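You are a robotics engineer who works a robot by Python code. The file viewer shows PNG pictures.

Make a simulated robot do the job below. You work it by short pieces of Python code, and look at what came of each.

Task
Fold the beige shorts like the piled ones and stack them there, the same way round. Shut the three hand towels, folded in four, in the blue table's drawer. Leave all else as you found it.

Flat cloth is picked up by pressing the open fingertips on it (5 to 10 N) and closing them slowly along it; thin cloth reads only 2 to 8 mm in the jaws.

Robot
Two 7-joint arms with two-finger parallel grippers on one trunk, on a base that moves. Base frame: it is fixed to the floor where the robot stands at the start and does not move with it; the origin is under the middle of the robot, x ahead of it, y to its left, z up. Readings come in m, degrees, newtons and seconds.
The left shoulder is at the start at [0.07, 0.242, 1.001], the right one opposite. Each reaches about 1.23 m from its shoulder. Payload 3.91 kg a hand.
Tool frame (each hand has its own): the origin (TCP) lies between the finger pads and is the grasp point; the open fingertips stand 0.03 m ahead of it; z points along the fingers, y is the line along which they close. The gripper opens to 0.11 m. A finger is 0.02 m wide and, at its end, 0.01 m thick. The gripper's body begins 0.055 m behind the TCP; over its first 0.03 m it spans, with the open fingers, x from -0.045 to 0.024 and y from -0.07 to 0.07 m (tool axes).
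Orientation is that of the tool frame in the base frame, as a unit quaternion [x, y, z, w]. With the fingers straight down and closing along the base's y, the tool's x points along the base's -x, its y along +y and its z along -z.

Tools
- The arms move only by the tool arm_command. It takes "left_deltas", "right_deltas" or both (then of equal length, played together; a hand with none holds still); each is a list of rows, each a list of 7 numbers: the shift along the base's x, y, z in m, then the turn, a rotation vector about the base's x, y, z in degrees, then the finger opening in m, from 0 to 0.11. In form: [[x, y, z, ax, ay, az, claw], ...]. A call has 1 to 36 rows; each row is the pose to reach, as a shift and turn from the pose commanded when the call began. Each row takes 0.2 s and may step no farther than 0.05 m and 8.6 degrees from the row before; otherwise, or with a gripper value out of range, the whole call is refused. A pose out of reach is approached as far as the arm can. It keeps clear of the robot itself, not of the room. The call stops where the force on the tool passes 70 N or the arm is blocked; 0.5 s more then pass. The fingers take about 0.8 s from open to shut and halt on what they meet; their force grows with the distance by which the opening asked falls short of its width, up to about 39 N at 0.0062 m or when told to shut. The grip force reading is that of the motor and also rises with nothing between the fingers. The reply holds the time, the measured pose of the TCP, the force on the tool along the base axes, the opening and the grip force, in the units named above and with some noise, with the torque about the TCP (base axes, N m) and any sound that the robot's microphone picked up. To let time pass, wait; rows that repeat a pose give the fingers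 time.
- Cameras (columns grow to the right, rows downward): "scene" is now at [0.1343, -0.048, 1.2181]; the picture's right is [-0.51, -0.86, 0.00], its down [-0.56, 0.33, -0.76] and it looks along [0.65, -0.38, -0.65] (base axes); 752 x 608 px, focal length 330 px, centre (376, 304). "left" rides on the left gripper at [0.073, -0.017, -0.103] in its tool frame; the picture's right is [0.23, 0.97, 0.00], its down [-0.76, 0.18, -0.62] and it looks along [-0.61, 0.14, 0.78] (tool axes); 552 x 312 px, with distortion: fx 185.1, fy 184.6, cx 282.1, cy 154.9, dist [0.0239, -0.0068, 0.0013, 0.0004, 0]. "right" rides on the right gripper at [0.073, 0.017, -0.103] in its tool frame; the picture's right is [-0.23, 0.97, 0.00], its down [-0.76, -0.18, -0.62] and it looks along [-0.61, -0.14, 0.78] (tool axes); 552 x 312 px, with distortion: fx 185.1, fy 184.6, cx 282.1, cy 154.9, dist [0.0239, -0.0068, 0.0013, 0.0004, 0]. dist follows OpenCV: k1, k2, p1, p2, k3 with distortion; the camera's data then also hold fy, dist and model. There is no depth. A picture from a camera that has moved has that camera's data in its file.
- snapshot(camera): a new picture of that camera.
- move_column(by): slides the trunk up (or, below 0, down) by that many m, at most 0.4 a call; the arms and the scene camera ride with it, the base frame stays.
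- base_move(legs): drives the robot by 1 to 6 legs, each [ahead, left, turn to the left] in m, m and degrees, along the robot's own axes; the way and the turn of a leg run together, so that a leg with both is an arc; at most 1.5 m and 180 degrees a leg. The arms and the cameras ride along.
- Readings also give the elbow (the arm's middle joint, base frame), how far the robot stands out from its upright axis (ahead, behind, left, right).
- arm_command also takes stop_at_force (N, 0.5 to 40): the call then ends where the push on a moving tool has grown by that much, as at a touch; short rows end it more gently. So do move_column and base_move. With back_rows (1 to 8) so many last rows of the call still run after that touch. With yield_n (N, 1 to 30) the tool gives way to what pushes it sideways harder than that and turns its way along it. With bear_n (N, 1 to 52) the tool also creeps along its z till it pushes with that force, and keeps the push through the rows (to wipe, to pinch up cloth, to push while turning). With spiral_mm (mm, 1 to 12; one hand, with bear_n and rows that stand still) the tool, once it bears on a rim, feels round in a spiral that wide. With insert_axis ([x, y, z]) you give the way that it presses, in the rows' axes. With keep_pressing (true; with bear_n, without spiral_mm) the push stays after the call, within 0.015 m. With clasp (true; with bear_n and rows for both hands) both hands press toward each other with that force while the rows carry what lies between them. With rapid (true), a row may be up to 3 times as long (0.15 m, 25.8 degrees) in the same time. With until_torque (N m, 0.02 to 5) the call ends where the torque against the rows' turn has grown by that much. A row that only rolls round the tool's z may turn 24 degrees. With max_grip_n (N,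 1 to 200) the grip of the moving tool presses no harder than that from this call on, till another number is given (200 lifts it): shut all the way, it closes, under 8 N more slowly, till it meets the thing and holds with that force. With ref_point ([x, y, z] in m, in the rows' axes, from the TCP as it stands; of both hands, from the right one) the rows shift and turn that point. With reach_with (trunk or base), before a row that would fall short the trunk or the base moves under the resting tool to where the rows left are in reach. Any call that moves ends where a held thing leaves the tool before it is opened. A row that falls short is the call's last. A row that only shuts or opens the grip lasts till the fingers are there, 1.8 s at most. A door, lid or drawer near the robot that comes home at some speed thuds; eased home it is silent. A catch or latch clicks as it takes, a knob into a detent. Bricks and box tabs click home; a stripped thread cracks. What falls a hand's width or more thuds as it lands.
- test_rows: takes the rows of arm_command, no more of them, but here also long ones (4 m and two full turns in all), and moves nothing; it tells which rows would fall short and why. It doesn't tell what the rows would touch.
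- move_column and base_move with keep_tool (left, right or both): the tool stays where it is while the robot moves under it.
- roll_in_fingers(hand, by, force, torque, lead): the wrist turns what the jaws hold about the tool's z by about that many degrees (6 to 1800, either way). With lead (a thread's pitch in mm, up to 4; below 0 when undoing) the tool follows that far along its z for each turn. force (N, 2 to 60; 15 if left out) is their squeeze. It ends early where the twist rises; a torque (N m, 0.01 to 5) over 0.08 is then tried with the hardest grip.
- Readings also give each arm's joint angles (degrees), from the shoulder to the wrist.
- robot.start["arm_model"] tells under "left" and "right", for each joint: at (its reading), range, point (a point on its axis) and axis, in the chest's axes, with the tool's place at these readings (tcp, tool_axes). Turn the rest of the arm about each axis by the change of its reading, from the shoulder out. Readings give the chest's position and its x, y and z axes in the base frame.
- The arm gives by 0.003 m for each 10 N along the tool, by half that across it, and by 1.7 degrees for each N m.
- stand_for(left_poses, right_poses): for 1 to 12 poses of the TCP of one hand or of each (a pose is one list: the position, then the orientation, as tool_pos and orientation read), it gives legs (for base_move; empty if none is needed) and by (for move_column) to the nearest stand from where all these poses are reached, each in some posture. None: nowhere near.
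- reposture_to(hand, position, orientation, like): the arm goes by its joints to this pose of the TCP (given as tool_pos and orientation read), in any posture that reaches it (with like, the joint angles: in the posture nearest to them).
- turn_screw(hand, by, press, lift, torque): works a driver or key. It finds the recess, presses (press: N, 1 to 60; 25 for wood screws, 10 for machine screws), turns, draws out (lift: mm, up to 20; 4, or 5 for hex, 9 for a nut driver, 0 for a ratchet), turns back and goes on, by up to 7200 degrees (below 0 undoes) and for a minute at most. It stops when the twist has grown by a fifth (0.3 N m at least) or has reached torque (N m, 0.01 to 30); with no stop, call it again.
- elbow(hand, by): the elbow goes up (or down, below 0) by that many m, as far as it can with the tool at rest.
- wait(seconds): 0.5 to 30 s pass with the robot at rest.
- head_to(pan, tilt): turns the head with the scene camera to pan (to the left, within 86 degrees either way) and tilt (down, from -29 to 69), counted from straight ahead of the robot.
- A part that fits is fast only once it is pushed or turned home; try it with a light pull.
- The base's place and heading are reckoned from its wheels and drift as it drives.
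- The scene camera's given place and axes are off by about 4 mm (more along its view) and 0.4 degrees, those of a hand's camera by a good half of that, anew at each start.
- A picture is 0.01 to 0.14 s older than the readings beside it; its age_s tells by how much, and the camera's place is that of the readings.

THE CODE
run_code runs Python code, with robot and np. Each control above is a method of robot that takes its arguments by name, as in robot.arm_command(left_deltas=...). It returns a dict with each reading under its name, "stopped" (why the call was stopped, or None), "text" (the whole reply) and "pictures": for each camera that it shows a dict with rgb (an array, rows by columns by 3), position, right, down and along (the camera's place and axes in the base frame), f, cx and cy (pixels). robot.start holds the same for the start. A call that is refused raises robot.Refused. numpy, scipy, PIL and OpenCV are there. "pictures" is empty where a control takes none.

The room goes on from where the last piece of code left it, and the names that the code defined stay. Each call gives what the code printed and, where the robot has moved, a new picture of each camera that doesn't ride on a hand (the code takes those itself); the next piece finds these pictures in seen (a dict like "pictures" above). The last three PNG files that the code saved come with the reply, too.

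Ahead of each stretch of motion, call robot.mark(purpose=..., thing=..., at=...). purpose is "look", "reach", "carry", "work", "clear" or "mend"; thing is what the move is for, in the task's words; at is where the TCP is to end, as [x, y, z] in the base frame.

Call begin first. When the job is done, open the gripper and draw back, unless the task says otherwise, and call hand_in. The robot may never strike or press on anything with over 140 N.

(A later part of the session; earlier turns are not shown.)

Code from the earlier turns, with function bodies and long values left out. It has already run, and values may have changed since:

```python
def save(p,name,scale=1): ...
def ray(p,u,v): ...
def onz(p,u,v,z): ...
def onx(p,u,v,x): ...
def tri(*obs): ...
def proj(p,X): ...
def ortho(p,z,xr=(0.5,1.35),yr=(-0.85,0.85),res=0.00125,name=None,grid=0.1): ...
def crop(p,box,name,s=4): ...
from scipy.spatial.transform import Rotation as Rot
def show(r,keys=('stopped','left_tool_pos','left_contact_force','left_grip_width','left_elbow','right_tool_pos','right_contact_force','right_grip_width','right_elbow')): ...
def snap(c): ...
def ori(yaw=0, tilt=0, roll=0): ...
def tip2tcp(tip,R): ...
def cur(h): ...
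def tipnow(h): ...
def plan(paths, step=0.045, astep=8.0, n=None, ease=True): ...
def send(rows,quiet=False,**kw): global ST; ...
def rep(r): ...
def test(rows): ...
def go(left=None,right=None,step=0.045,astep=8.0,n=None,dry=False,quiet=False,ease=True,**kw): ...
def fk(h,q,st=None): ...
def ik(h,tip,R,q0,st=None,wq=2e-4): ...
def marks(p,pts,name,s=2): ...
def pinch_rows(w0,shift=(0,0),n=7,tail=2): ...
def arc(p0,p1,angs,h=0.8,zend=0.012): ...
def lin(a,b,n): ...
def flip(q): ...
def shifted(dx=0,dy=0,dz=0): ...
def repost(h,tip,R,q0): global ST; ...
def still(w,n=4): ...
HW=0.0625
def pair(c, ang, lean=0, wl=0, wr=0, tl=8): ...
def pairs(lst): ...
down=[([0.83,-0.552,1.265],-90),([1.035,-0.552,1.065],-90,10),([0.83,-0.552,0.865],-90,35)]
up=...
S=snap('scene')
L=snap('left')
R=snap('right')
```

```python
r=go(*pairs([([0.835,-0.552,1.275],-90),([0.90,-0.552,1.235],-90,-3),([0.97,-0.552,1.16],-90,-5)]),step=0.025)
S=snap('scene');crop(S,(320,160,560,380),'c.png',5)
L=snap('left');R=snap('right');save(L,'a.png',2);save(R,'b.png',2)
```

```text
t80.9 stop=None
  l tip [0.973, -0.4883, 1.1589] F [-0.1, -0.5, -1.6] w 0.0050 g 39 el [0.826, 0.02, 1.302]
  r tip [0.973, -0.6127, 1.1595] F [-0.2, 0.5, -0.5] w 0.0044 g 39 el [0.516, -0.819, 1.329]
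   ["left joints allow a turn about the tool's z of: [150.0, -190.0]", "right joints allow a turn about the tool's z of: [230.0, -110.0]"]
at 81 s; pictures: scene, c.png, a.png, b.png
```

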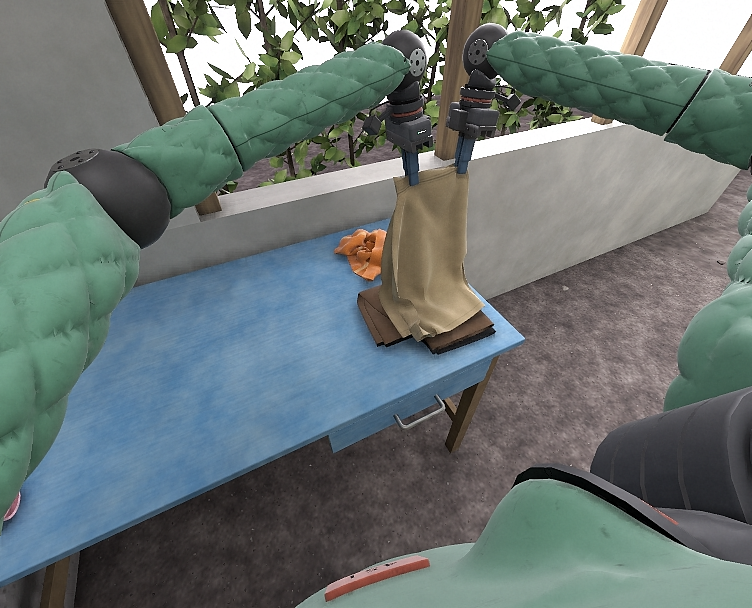

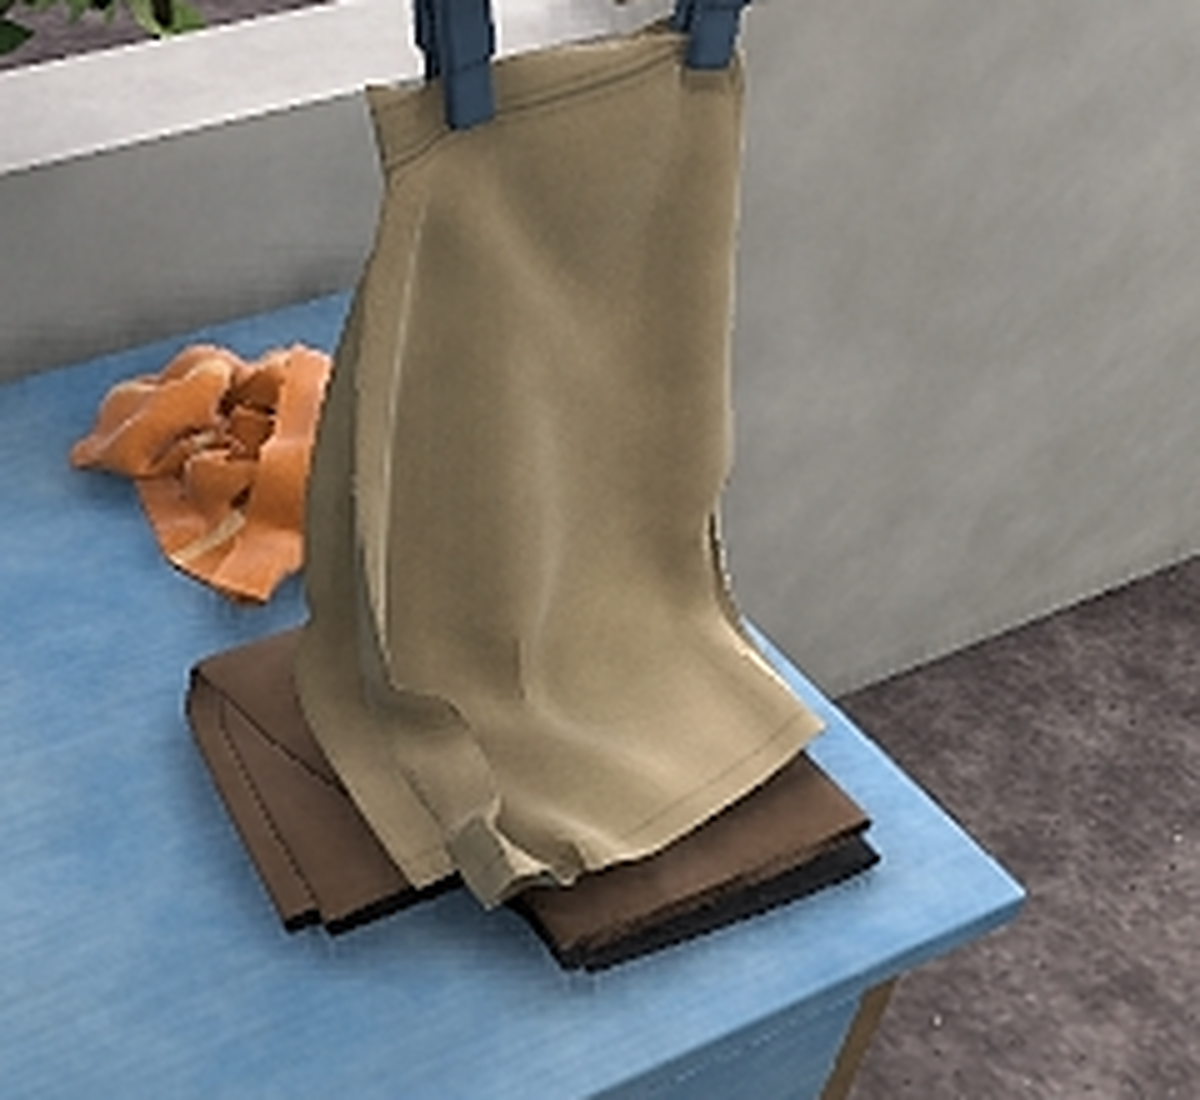

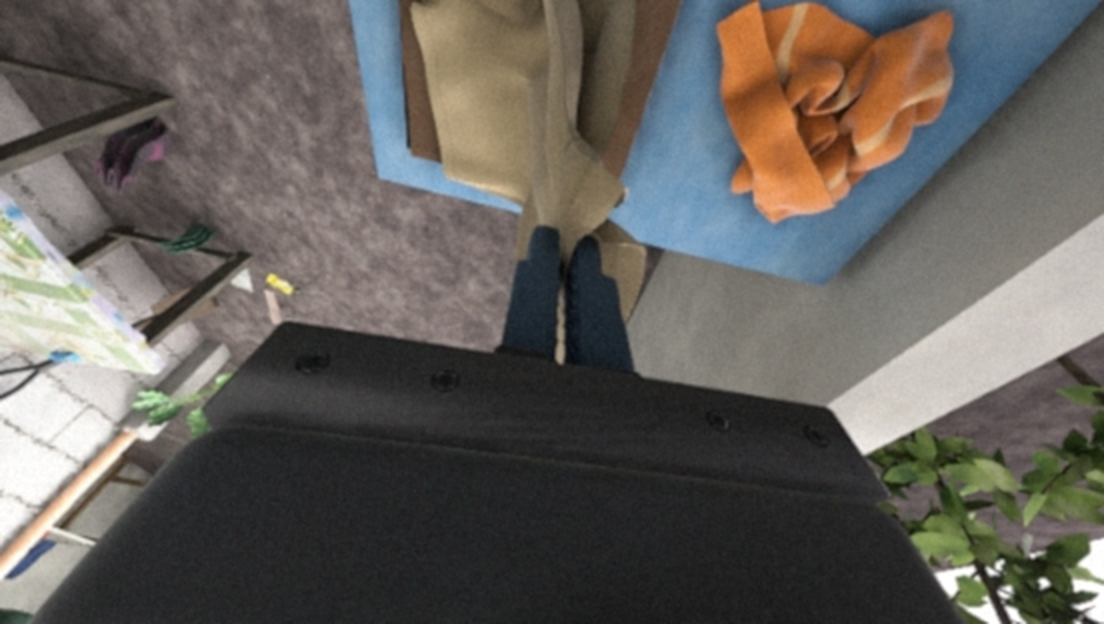

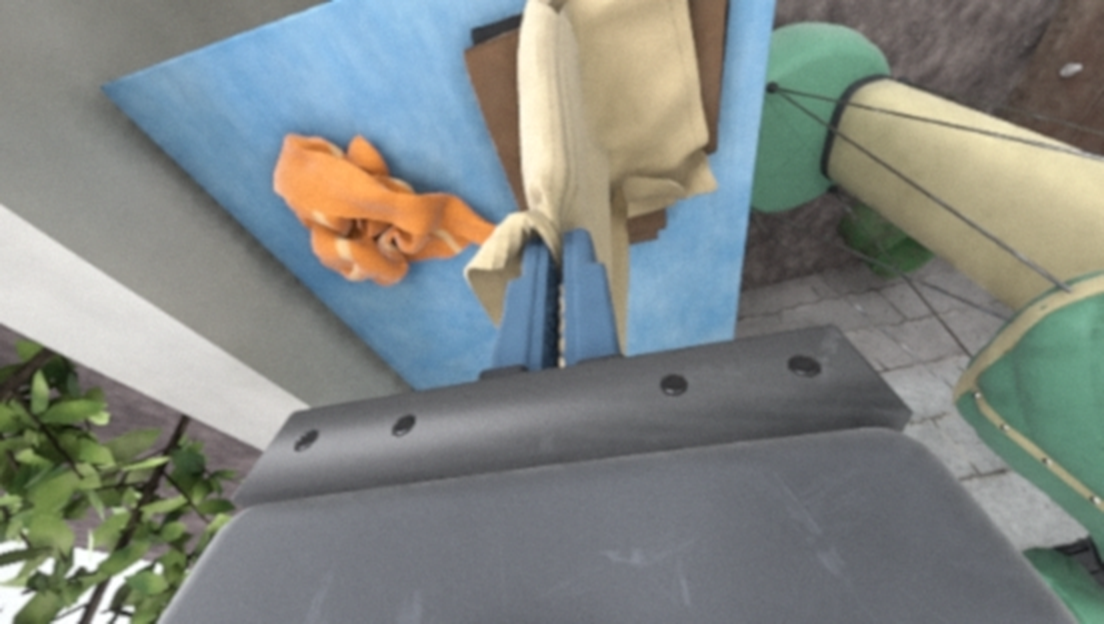

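```python
ortho(S,0.832,xr=(0.68,1.1),yr=(-0.74,-0.26),res=0.0005,name='a.png',grid=0.05)
ortho(R,0.832,xr=(0.68,1.1),yr=(-0.74,-0.26),res=0.0005,name='b.png',grid=0.05)
ortho(L,0.832,xr=(0.68,1.1),yr=(-0.74,-0.26),res=0.0005,name='c.png',grid=0.05)
```

```text
at 81 s; pictures: a.png, b.png, c.png
```

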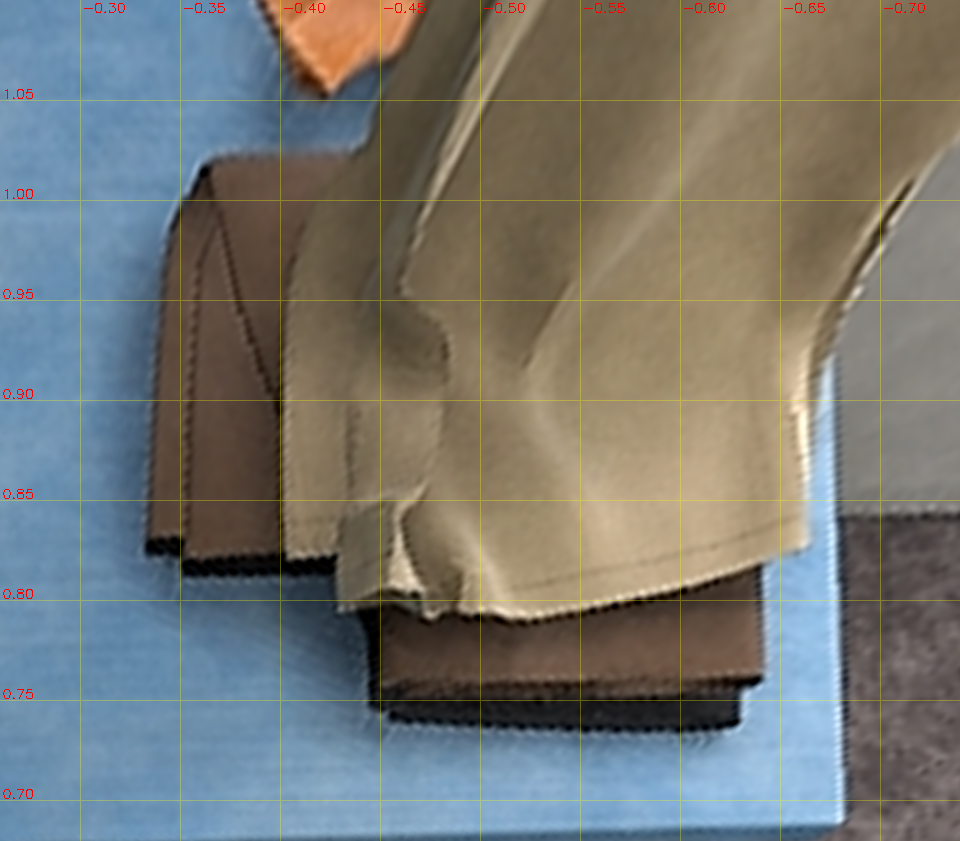

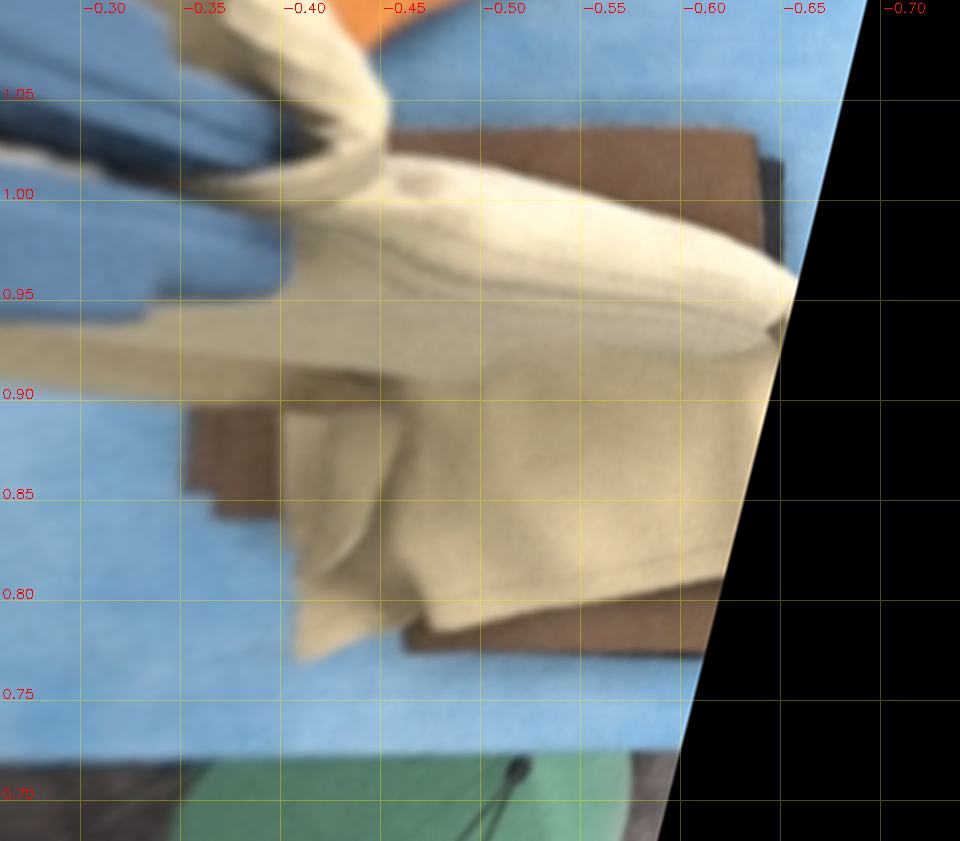

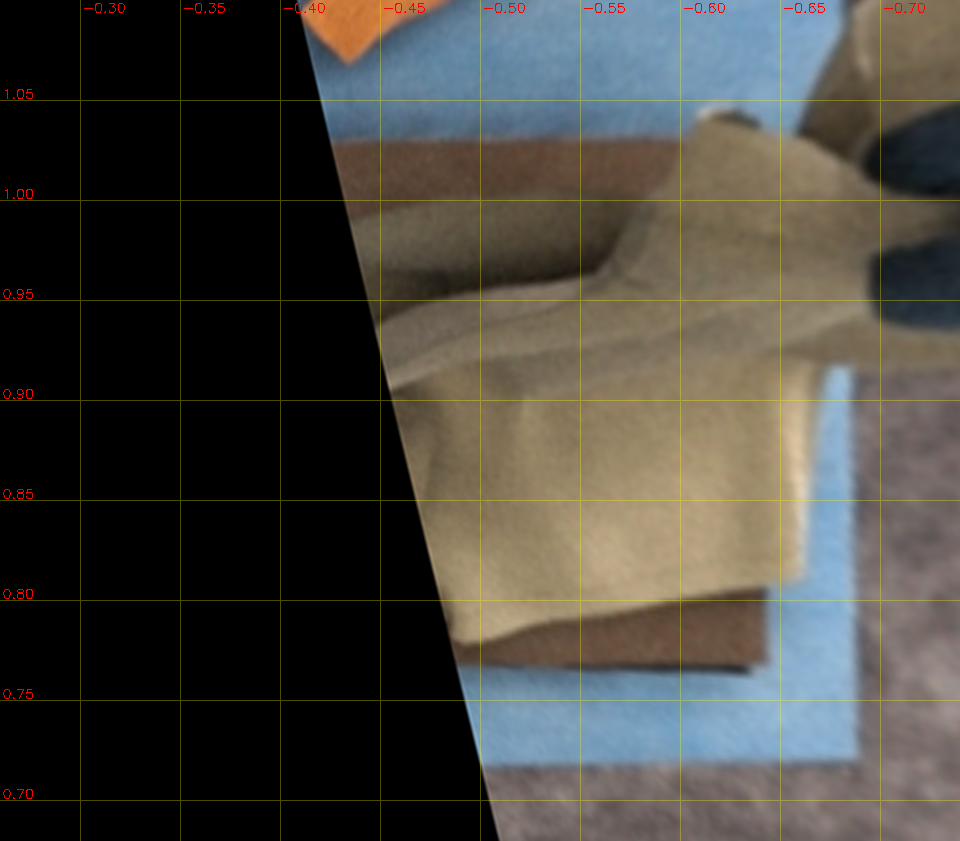

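```python
def pair(c,ang,lean=0,inp=0,wl=0,wr=0,tl=8,hw=None):
    hw=hw or HW;c=np.array(c,float)
    Rz=Rot.from_euler('z',ang,degrees=True)*Rot.from_euler('y',inp,degrees=True)
    e=Rz.apply([1,0,0]);Rz=Rz*Rot.from_euler('x',lean,degrees=True)
    return (c-hw*e,Rz*ori(0,tl),wl),(c+hw*e,Rz*ori(180,tl),wr)
robot.mark(purpose='mend',thing='beige shorts',at=[0.81,-0.43,1.34])
pp=pairs([([0.90,-0.545,1.25],-92,0,-4,0,0,8,0.064),([0.84,-0.50,1.315],-96,0,-8,0,0,8,0.065),([0.81,-0.43,1.32],-99,0,-10,0,0,8,0.065)])
t=go(*pp,step=0.035,dry=True)
if 'every row' in t['text']:
    r=go(*pp,step=0.035)
    S=snap('scene');crop(S,(320,100,560,400),'c.png',4)
    L=snap('left');R=snap('right');save(L,'a.png',2);save(R,'b.png',2)
```

```text
9 rows
TEST every row is in reach
t83.7 stop=None
  l tip [0.819, -0.3662, 1.3104] F [-0.8, -4.4, -0.8] w 0.0050 g 39 el [0.8421, 0.171, 1.343]
  r tip [0.799, -0.4918, 1.3321] F [0.8, 4.8, -2.1] w 0.0044 g 39 el [0.477, -0.827, 1.373]
   ["left joints allow a turn about the tool's z of: [170.0, -210.0]", "right joints allow a turn about the tool's z of: [200.0, -140.0]"]
at 84 s; pictures: scene, c.png, a.png, b.png
```

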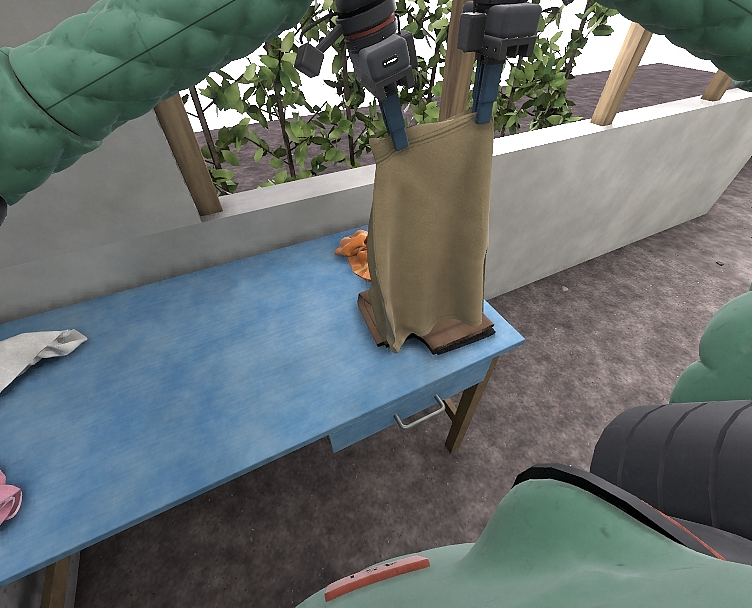

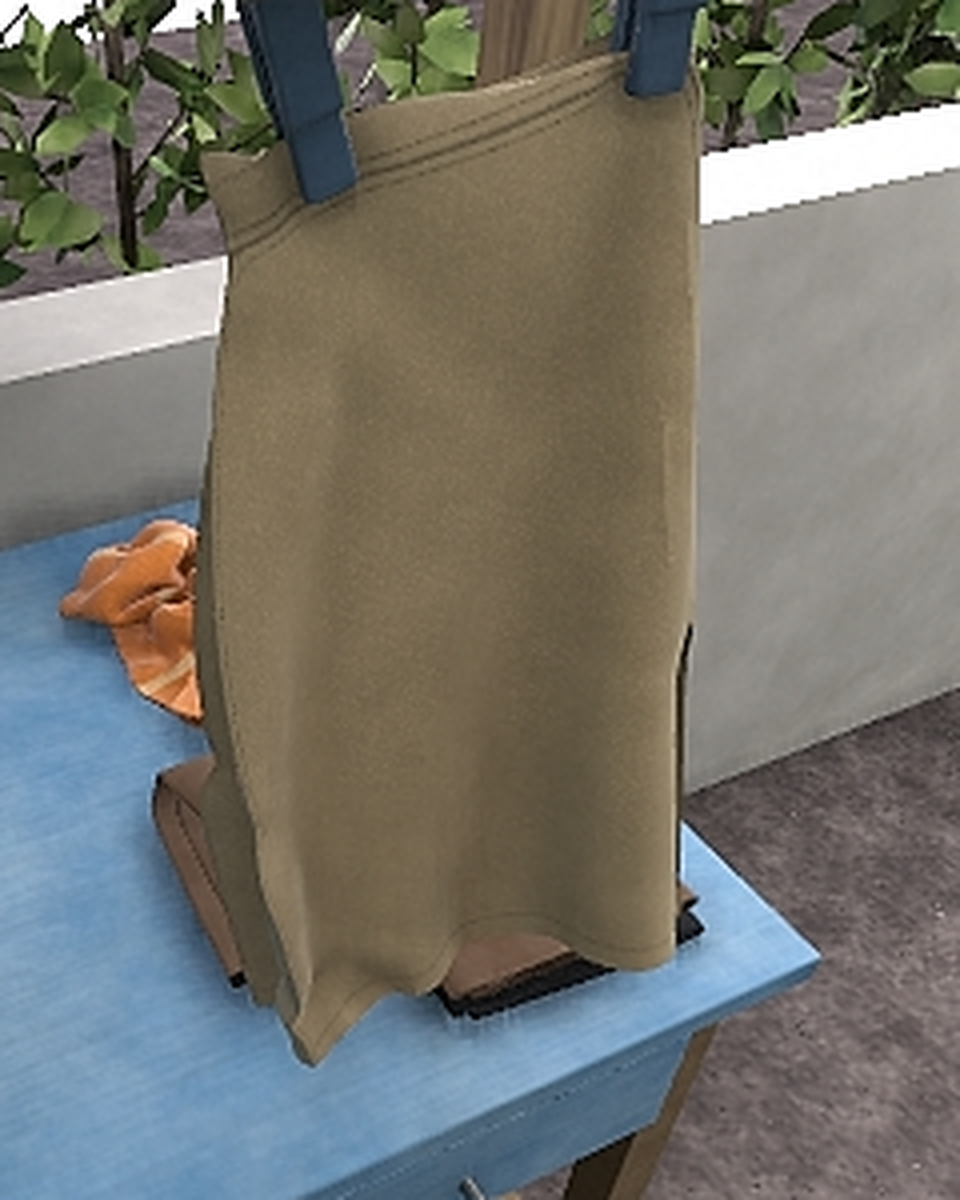

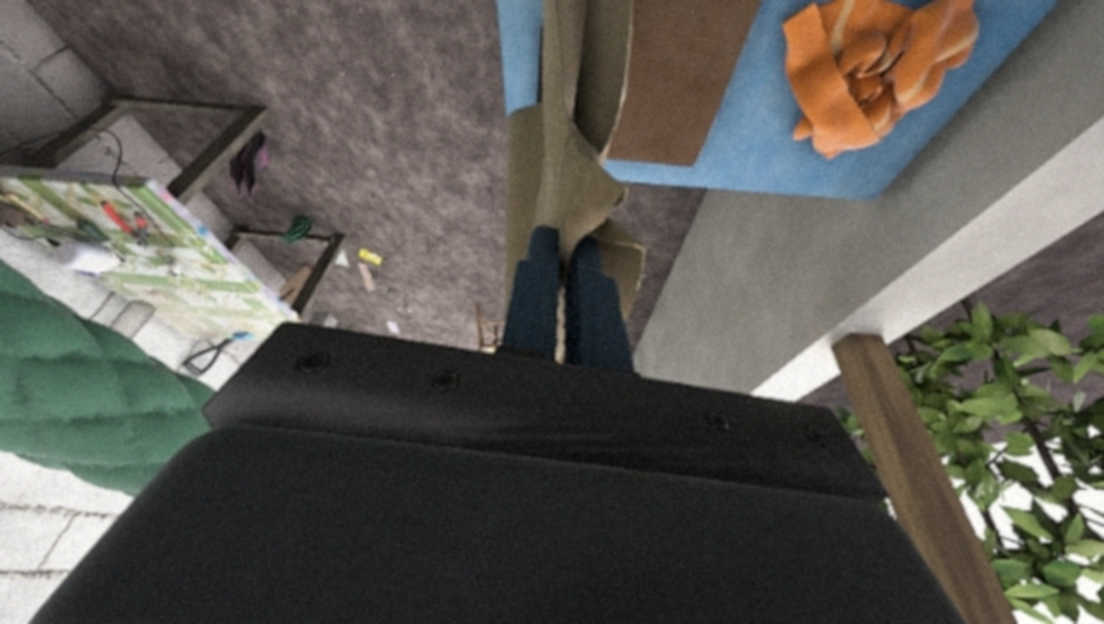

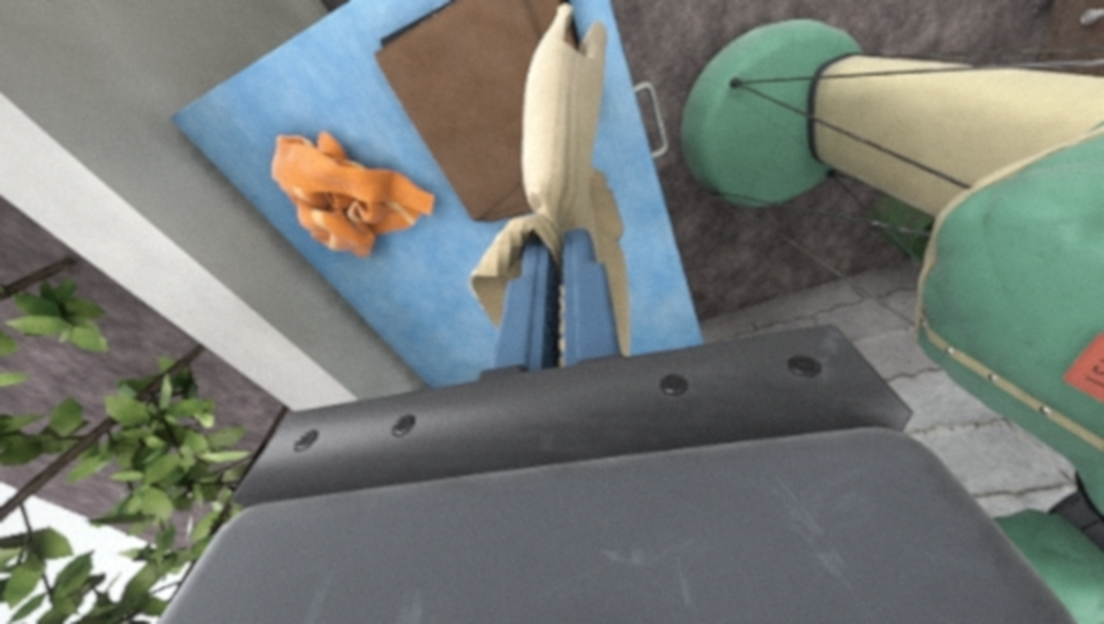

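```python
for uv in [(397.5,365),(488,340.5),(386,350)]:
    print([onz(S,uv[0],uv[1],zz).round(3).tolist() for zz in (0.84,0.86,0.88,0.90)])
print(tri((S,397.5,365),(R,600/2,170/2)), tri((S,488,340.5),(L,508/2,112/2)))
```

```text
[[0.749, -0.348, 0.84], [0.738, -0.341, 0.86], [0.726, -0.334, 0.88], [0.714, -0.327, 0.9]]
[[0.719, -0.587, 0.84], [0.708, -0.573, 0.86], [0.698, -0.558, 0.88], [0.687, -0.544, 0.9]]
[[0.799, -0.343, 0.84], [0.786, -0.336, 0.86], [0.773, -0.329, 0.88], [0.76, -0.322, 0.9]]
(array([ 0.7842, -0.3607,  0.7918]), [0.0083, 0.0083]) (array([ 0.7117, -0.5717,  0.8529]), [0.0051, 0.0051])
at 84 s; pictures: none, as the robot has not moved
```

```python
robot.mark(purpose='carry',thing='beige shorts',at=[1.03,-0.52,1.11])
pp=pairs([([0.86,-0.432,1.295],-99,0,-10,0,0,8,0.064),([0.915,-0.465,1.245],-99,-3,-10,0,0,8,0.064),([0.99,-0.505,1.15],-98,-5,-8,0,0,8,0.064)])
t=go(*pp,step=0.025,dry=True)
if 'every row' in t['text']:
    r=go(*pp,step=0.025)
    S=snap('scene');crop(S,(320,160,560,380),'c.png',5)
    L=snap('left');R=snap('right')
    ortho(S,0.832,xr=(0.68,1.1),yr=(-0.74,-0.26),res=0.0005,name='a.png',grid=0.05)
    ortho(R,0.832,xr=(0.68,1.1),yr=(-0.74,-0.26),res=0.0005,name='b.png',grid=0.05)
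```

```text
11 rows
TEST every row is in reach
t86.7 stop=None
  l tip [0.9993, -0.4436, 1.1404] F [-0.3, -2.4, -0.9] w 0.0050 g 39 el [0.839, 0.08, 1.261]
  r tip [0.9816, -0.5694, 1.1566] F [0.3, 2.8, -1.7] w 0.0044 g 39 el [0.548, -0.803, 1.337]
   ["left joints allow a turn about the tool's z of: [140.0, -200.0]", "right joints allow a turn about the tool's z of: [220.0, -120.0]"]
at 87 s; pictures: scene, c.png, a.png, b.png
```

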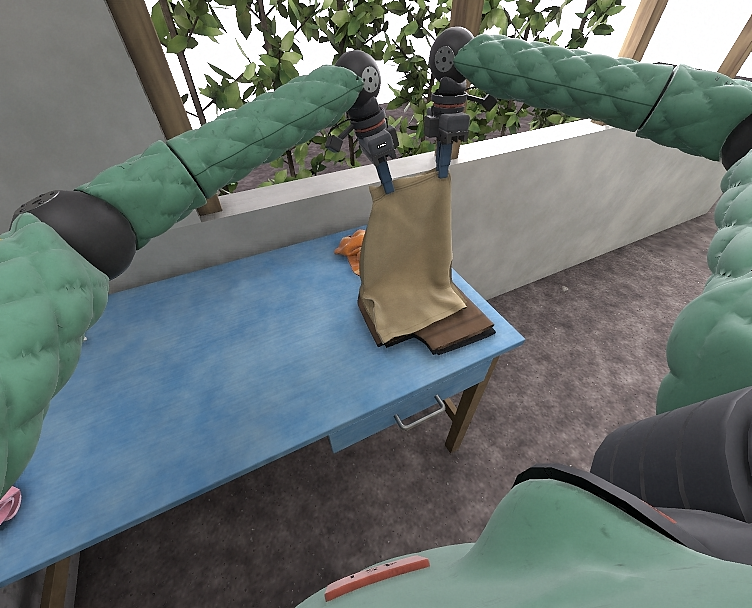

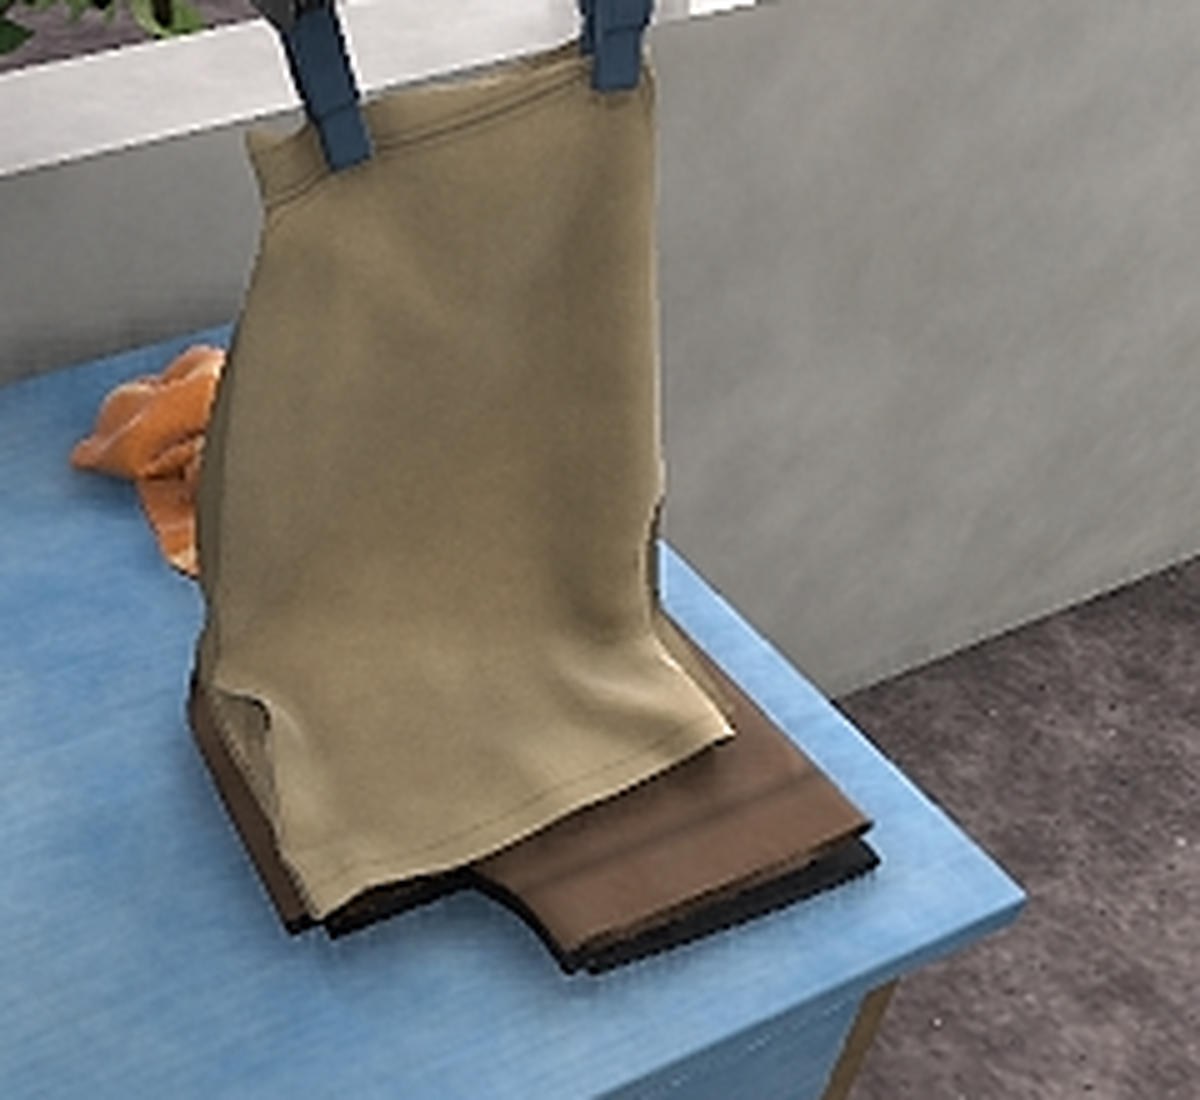

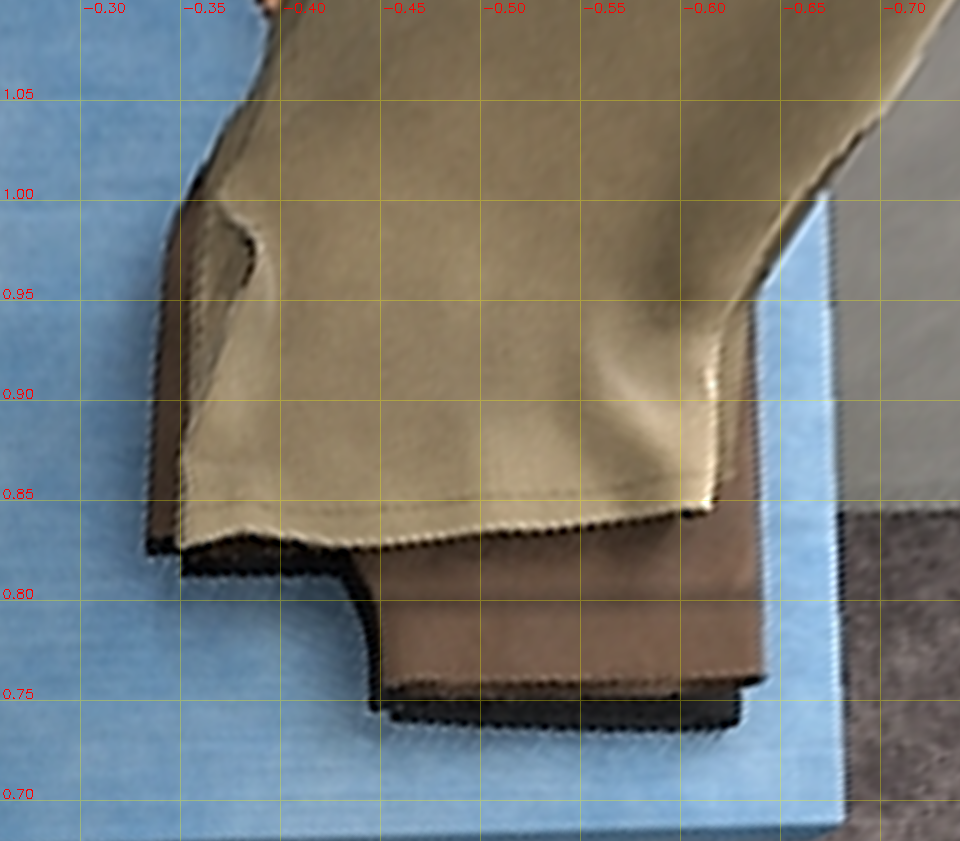

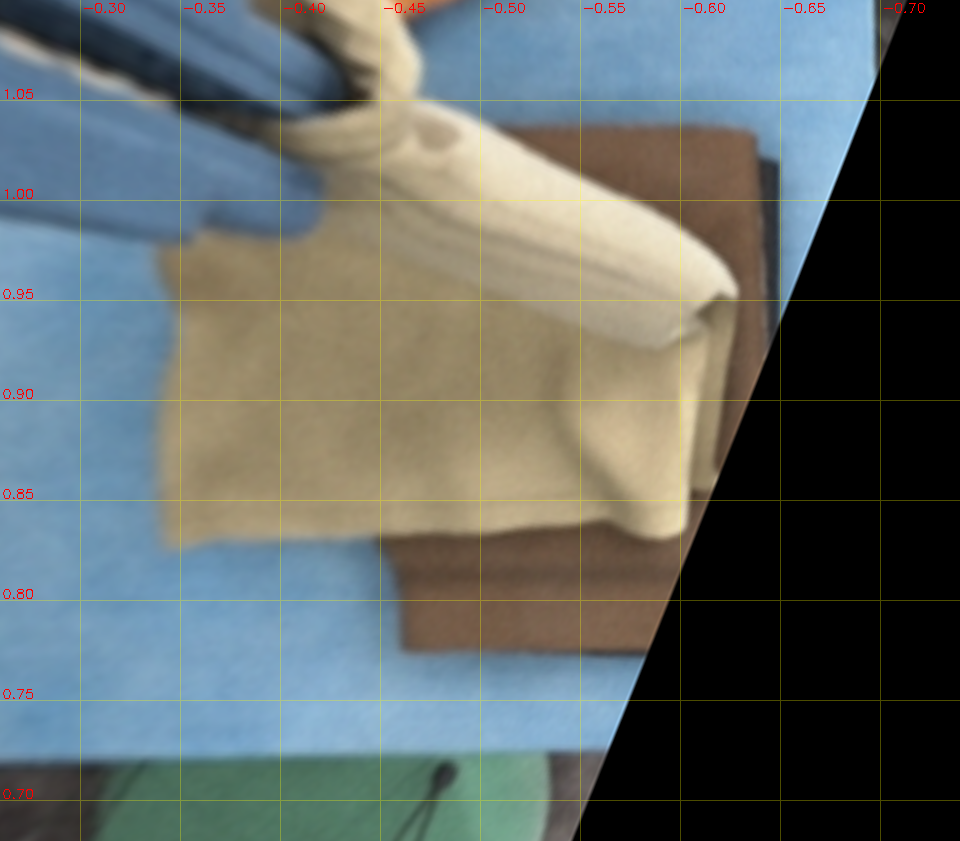

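```python
robot.mark(purpose='work',thing='beige shorts',at=[0.80,-0.543,0.875])
pp=pairs([([1.035,-0.522,1.10],-95,0,-5,0,0,8,0.0635),([1.05,-0.535,1.068],-92,8,-2,0,0,8,0.0635),([1.00,-0.542,1.03],-90,22,0,0,0,8,0.0635),([0.93,-0.543,0.962],-89,38,0,0,0,8,0.0635),([0.865,-0.543,0.90],-89,50,0,0,0,8,0.0635)])
t=go(*pp,step=0.025,dry=True)
if 'every row' in t['text']:
    r=go(*pp,step=0.025)
    S=snap('scene');crop(S,(320,200,560,400),'c.png',5)
    L=snap('left');R=snap('right')
    ortho(L,0.845,xr=(0.68,1.1),yr=(-0.74,-0.26),res=0.0005,name='a.png',grid=0.05)
    ortho(R,0.845,xr=(0.68,1.1),yr=(-0.74,-0.26),res=0.0005,name='b.png',grid=0.05)
```

```text
15 rows
TEST every row is in reach
t90.6 stop=None
  l tip [0.8639, -0.4787, 0.8999] F [0.3, 0.6, 0.0] w 0.0049 g 39 el [0.819, 0.008, 1.219]
  r tip [0.8654, -0.6062, 0.902] F [0.6, 2.1, 0.0] w 0.0043 g 39 el [0.307, -0.863, 1.27]
   ["left joints allow a turn about the tool's z of: [70.0, -180.0]", "right joints allow a turn about the tool's z of: [200.0, -150.0]"]
at 91 s; pictures: scene, c.png, a.png, b.png
```

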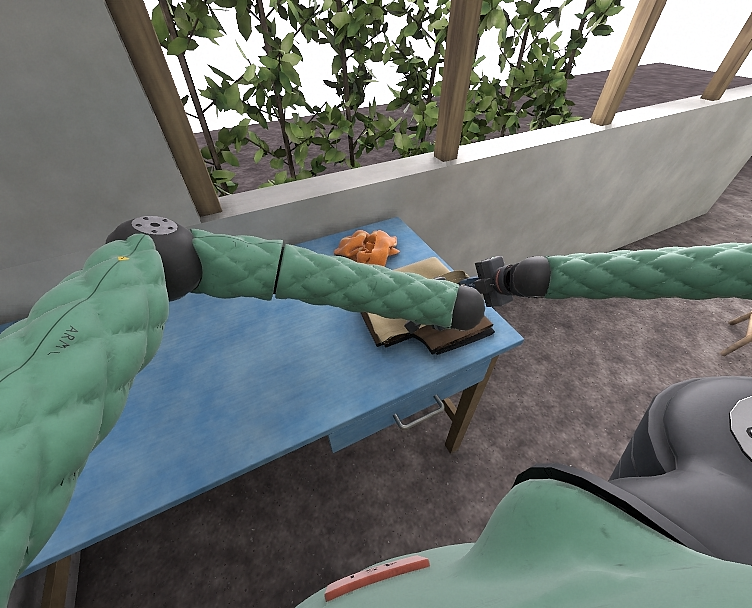

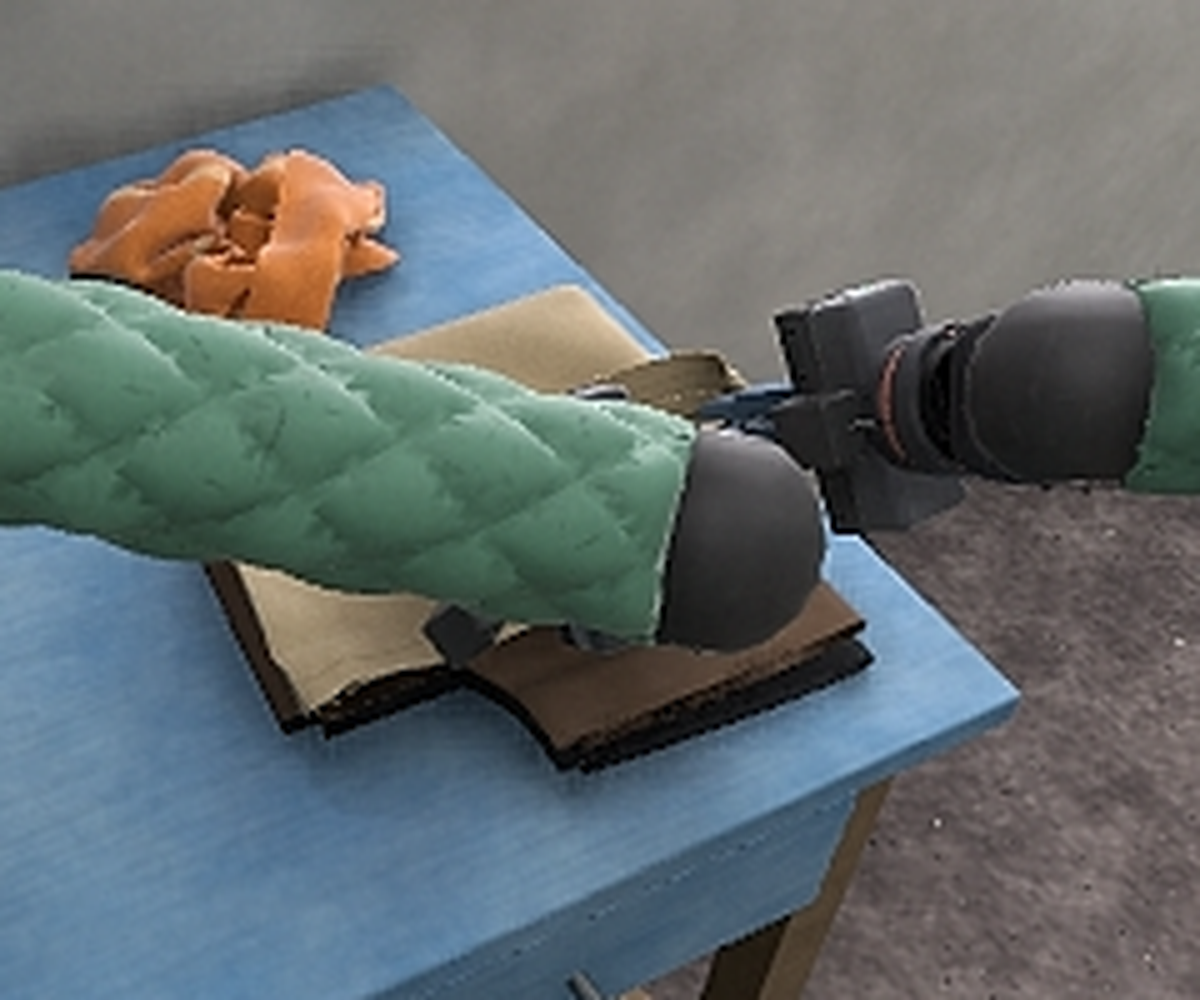

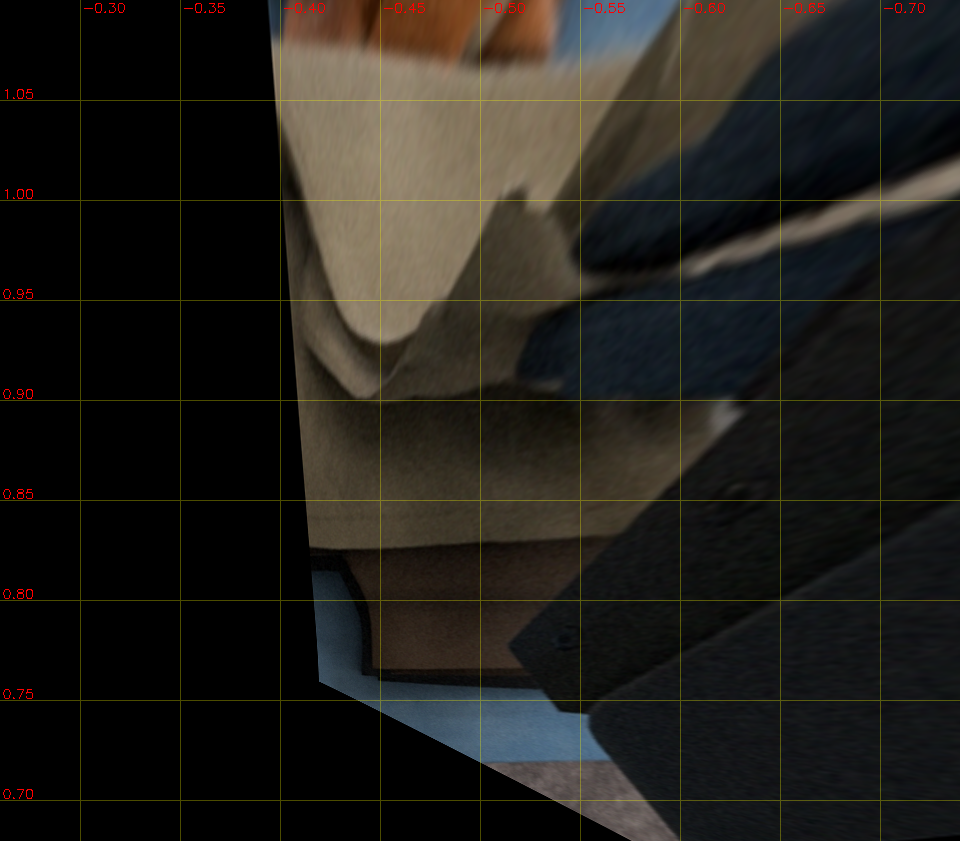

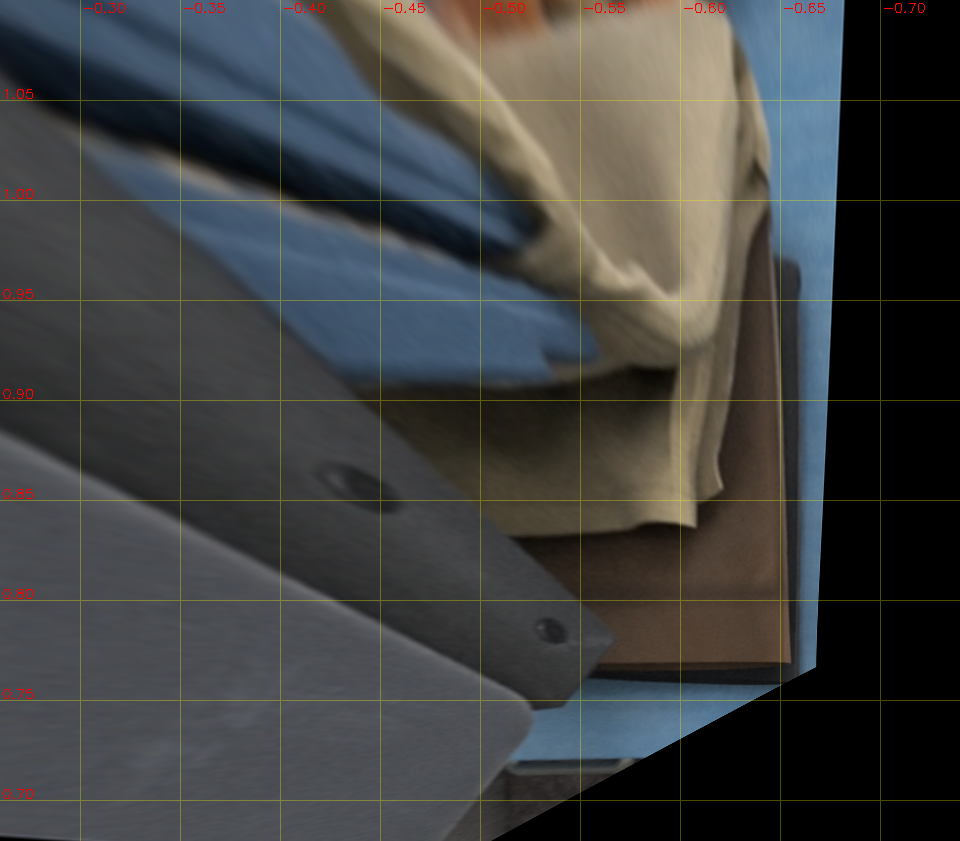

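```python
for zz in (0.85,0.86,0.87): print(onz(S,435.4,257.2,zz).round(3),onz(S,396,269,zz).round(3))
print('pile near right',onz(S,320+863/5,200+622/5,0.828).round(3))
save(L,'a.png',2);save(R,'b.png',2)
```

```text
[ 1.051 -0.643  0.85 ] [ 1.052 -0.504  0.85 ]
[ 1.04  -0.635  0.86 ] [ 1.041 -0.498  0.86 ]
[ 1.03  -0.627  0.87 ] [ 1.03  -0.492  0.87 ]
pile near right [ 0.762 -0.644  0.828]
at 91 s; pictures: a.png, b.png
```

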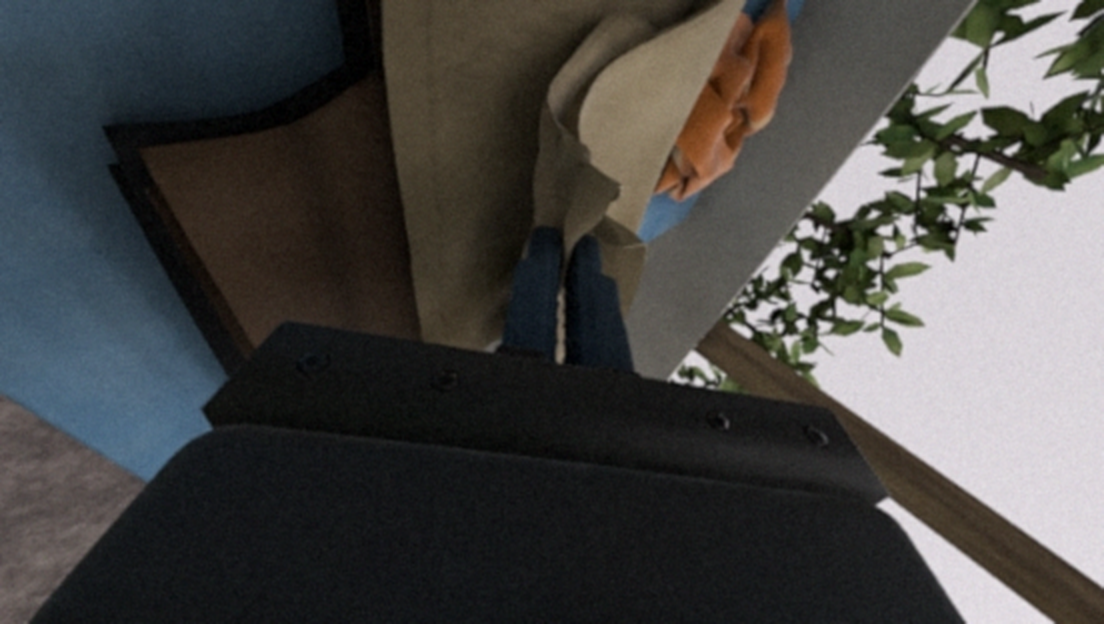

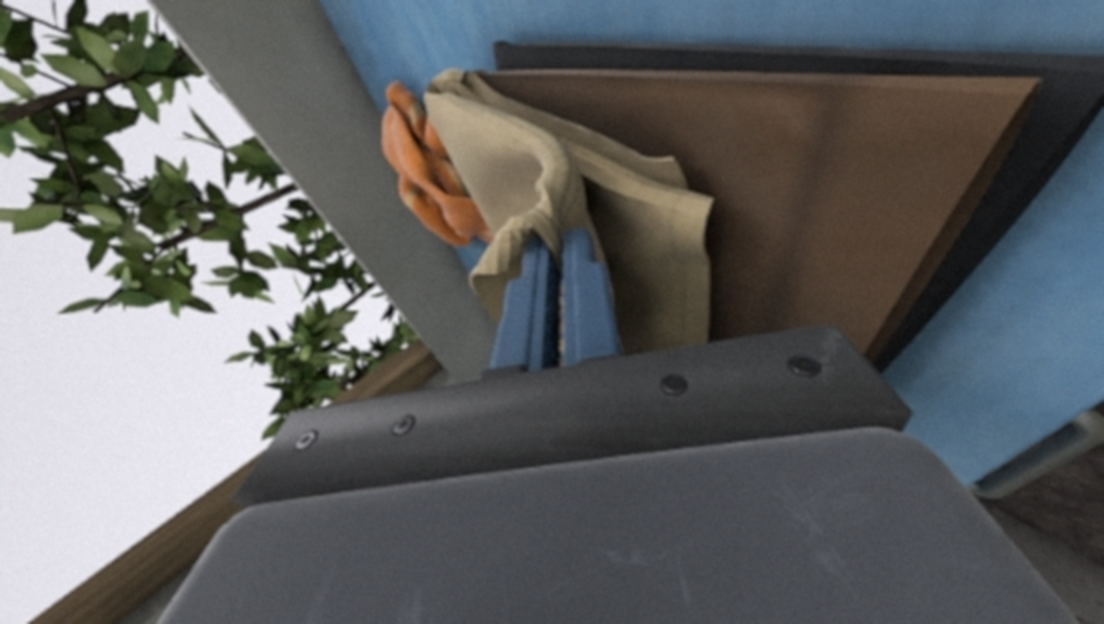

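```python
p1=pairs([([0.822,-0.547,0.858],-89,55,0,0,0,8,0.0635)])
p2=pairs([([0.815,-0.547,0.860],-89,55,0,0.026,0.026,8,0.0635)])
p3=pairs([([0.785,-0.547,0.866],-89,55,0,0.032,0.032,8,0.0635),([0.745,-0.547,0.885],-89,50,0,0.04,0.04,8,0.066),([0.73,-0.547,0.95],-89,35,0,0.05,0.05,8,0.08)])
t=go(p1[0]+p2[0]+p3[0],p1[1]+p2[1]+p3[1],step=0.02,dry=True)
if 'every row' in t['text']:
    r=go(*p1,step=0.02)
    robot.mark(purpose='clear',thing='beige shorts',at=[0.72,-0.547,0.97])
    r=go(*p2,n=3,quiet=True)
    r=go(*p3,step=0.025)
    S=snap('scene');crop(S,(320,200,560,400),'c.png',5)
    L=snap('left');R=snap('right');save(L,'a.png',2);save(R,'b.png',2)
```

```text
11 rows
TEST every row is in reach
t92.1 stop=None
  l tip [0.8207, -0.4834, 0.8579] F [0.5, 1.8, -0.1] w 0.0049 g 39 el [0.804, -0.011, 1.166]
  r tip [0.8234, -0.6097, 0.8572] F [0.8, 1.4, 0.5] w 0.0043 g 39 el [0.29, -0.8631, 1.268]
   ["left joints allow a turn about the tool's z of: [50.0, -170.0]", "right joints allow a turn about the tool's z of: [170.0, -180.0]"]
t95.7 stop=None
  l tip [0.7291, -0.4678, 0.95] F [0.1, 1.9, 0.4] w 0.0500 g 0 el [0.813, 0.017, 1.168]
  r tip [0.7311, -0.6274, 0.9501] F [0.1, 0.3, 0.1] w 0.0498 g 0 el [0.204, -0.846, 1.372]
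   ["left joints allow a turn about the tool's z of: [140.0, -150.0]", "right joints allow a turn about the tool's z of: [230.0, -270.0]"]
at 96 s; pictures: scene, c.png, a.png, b.png
```

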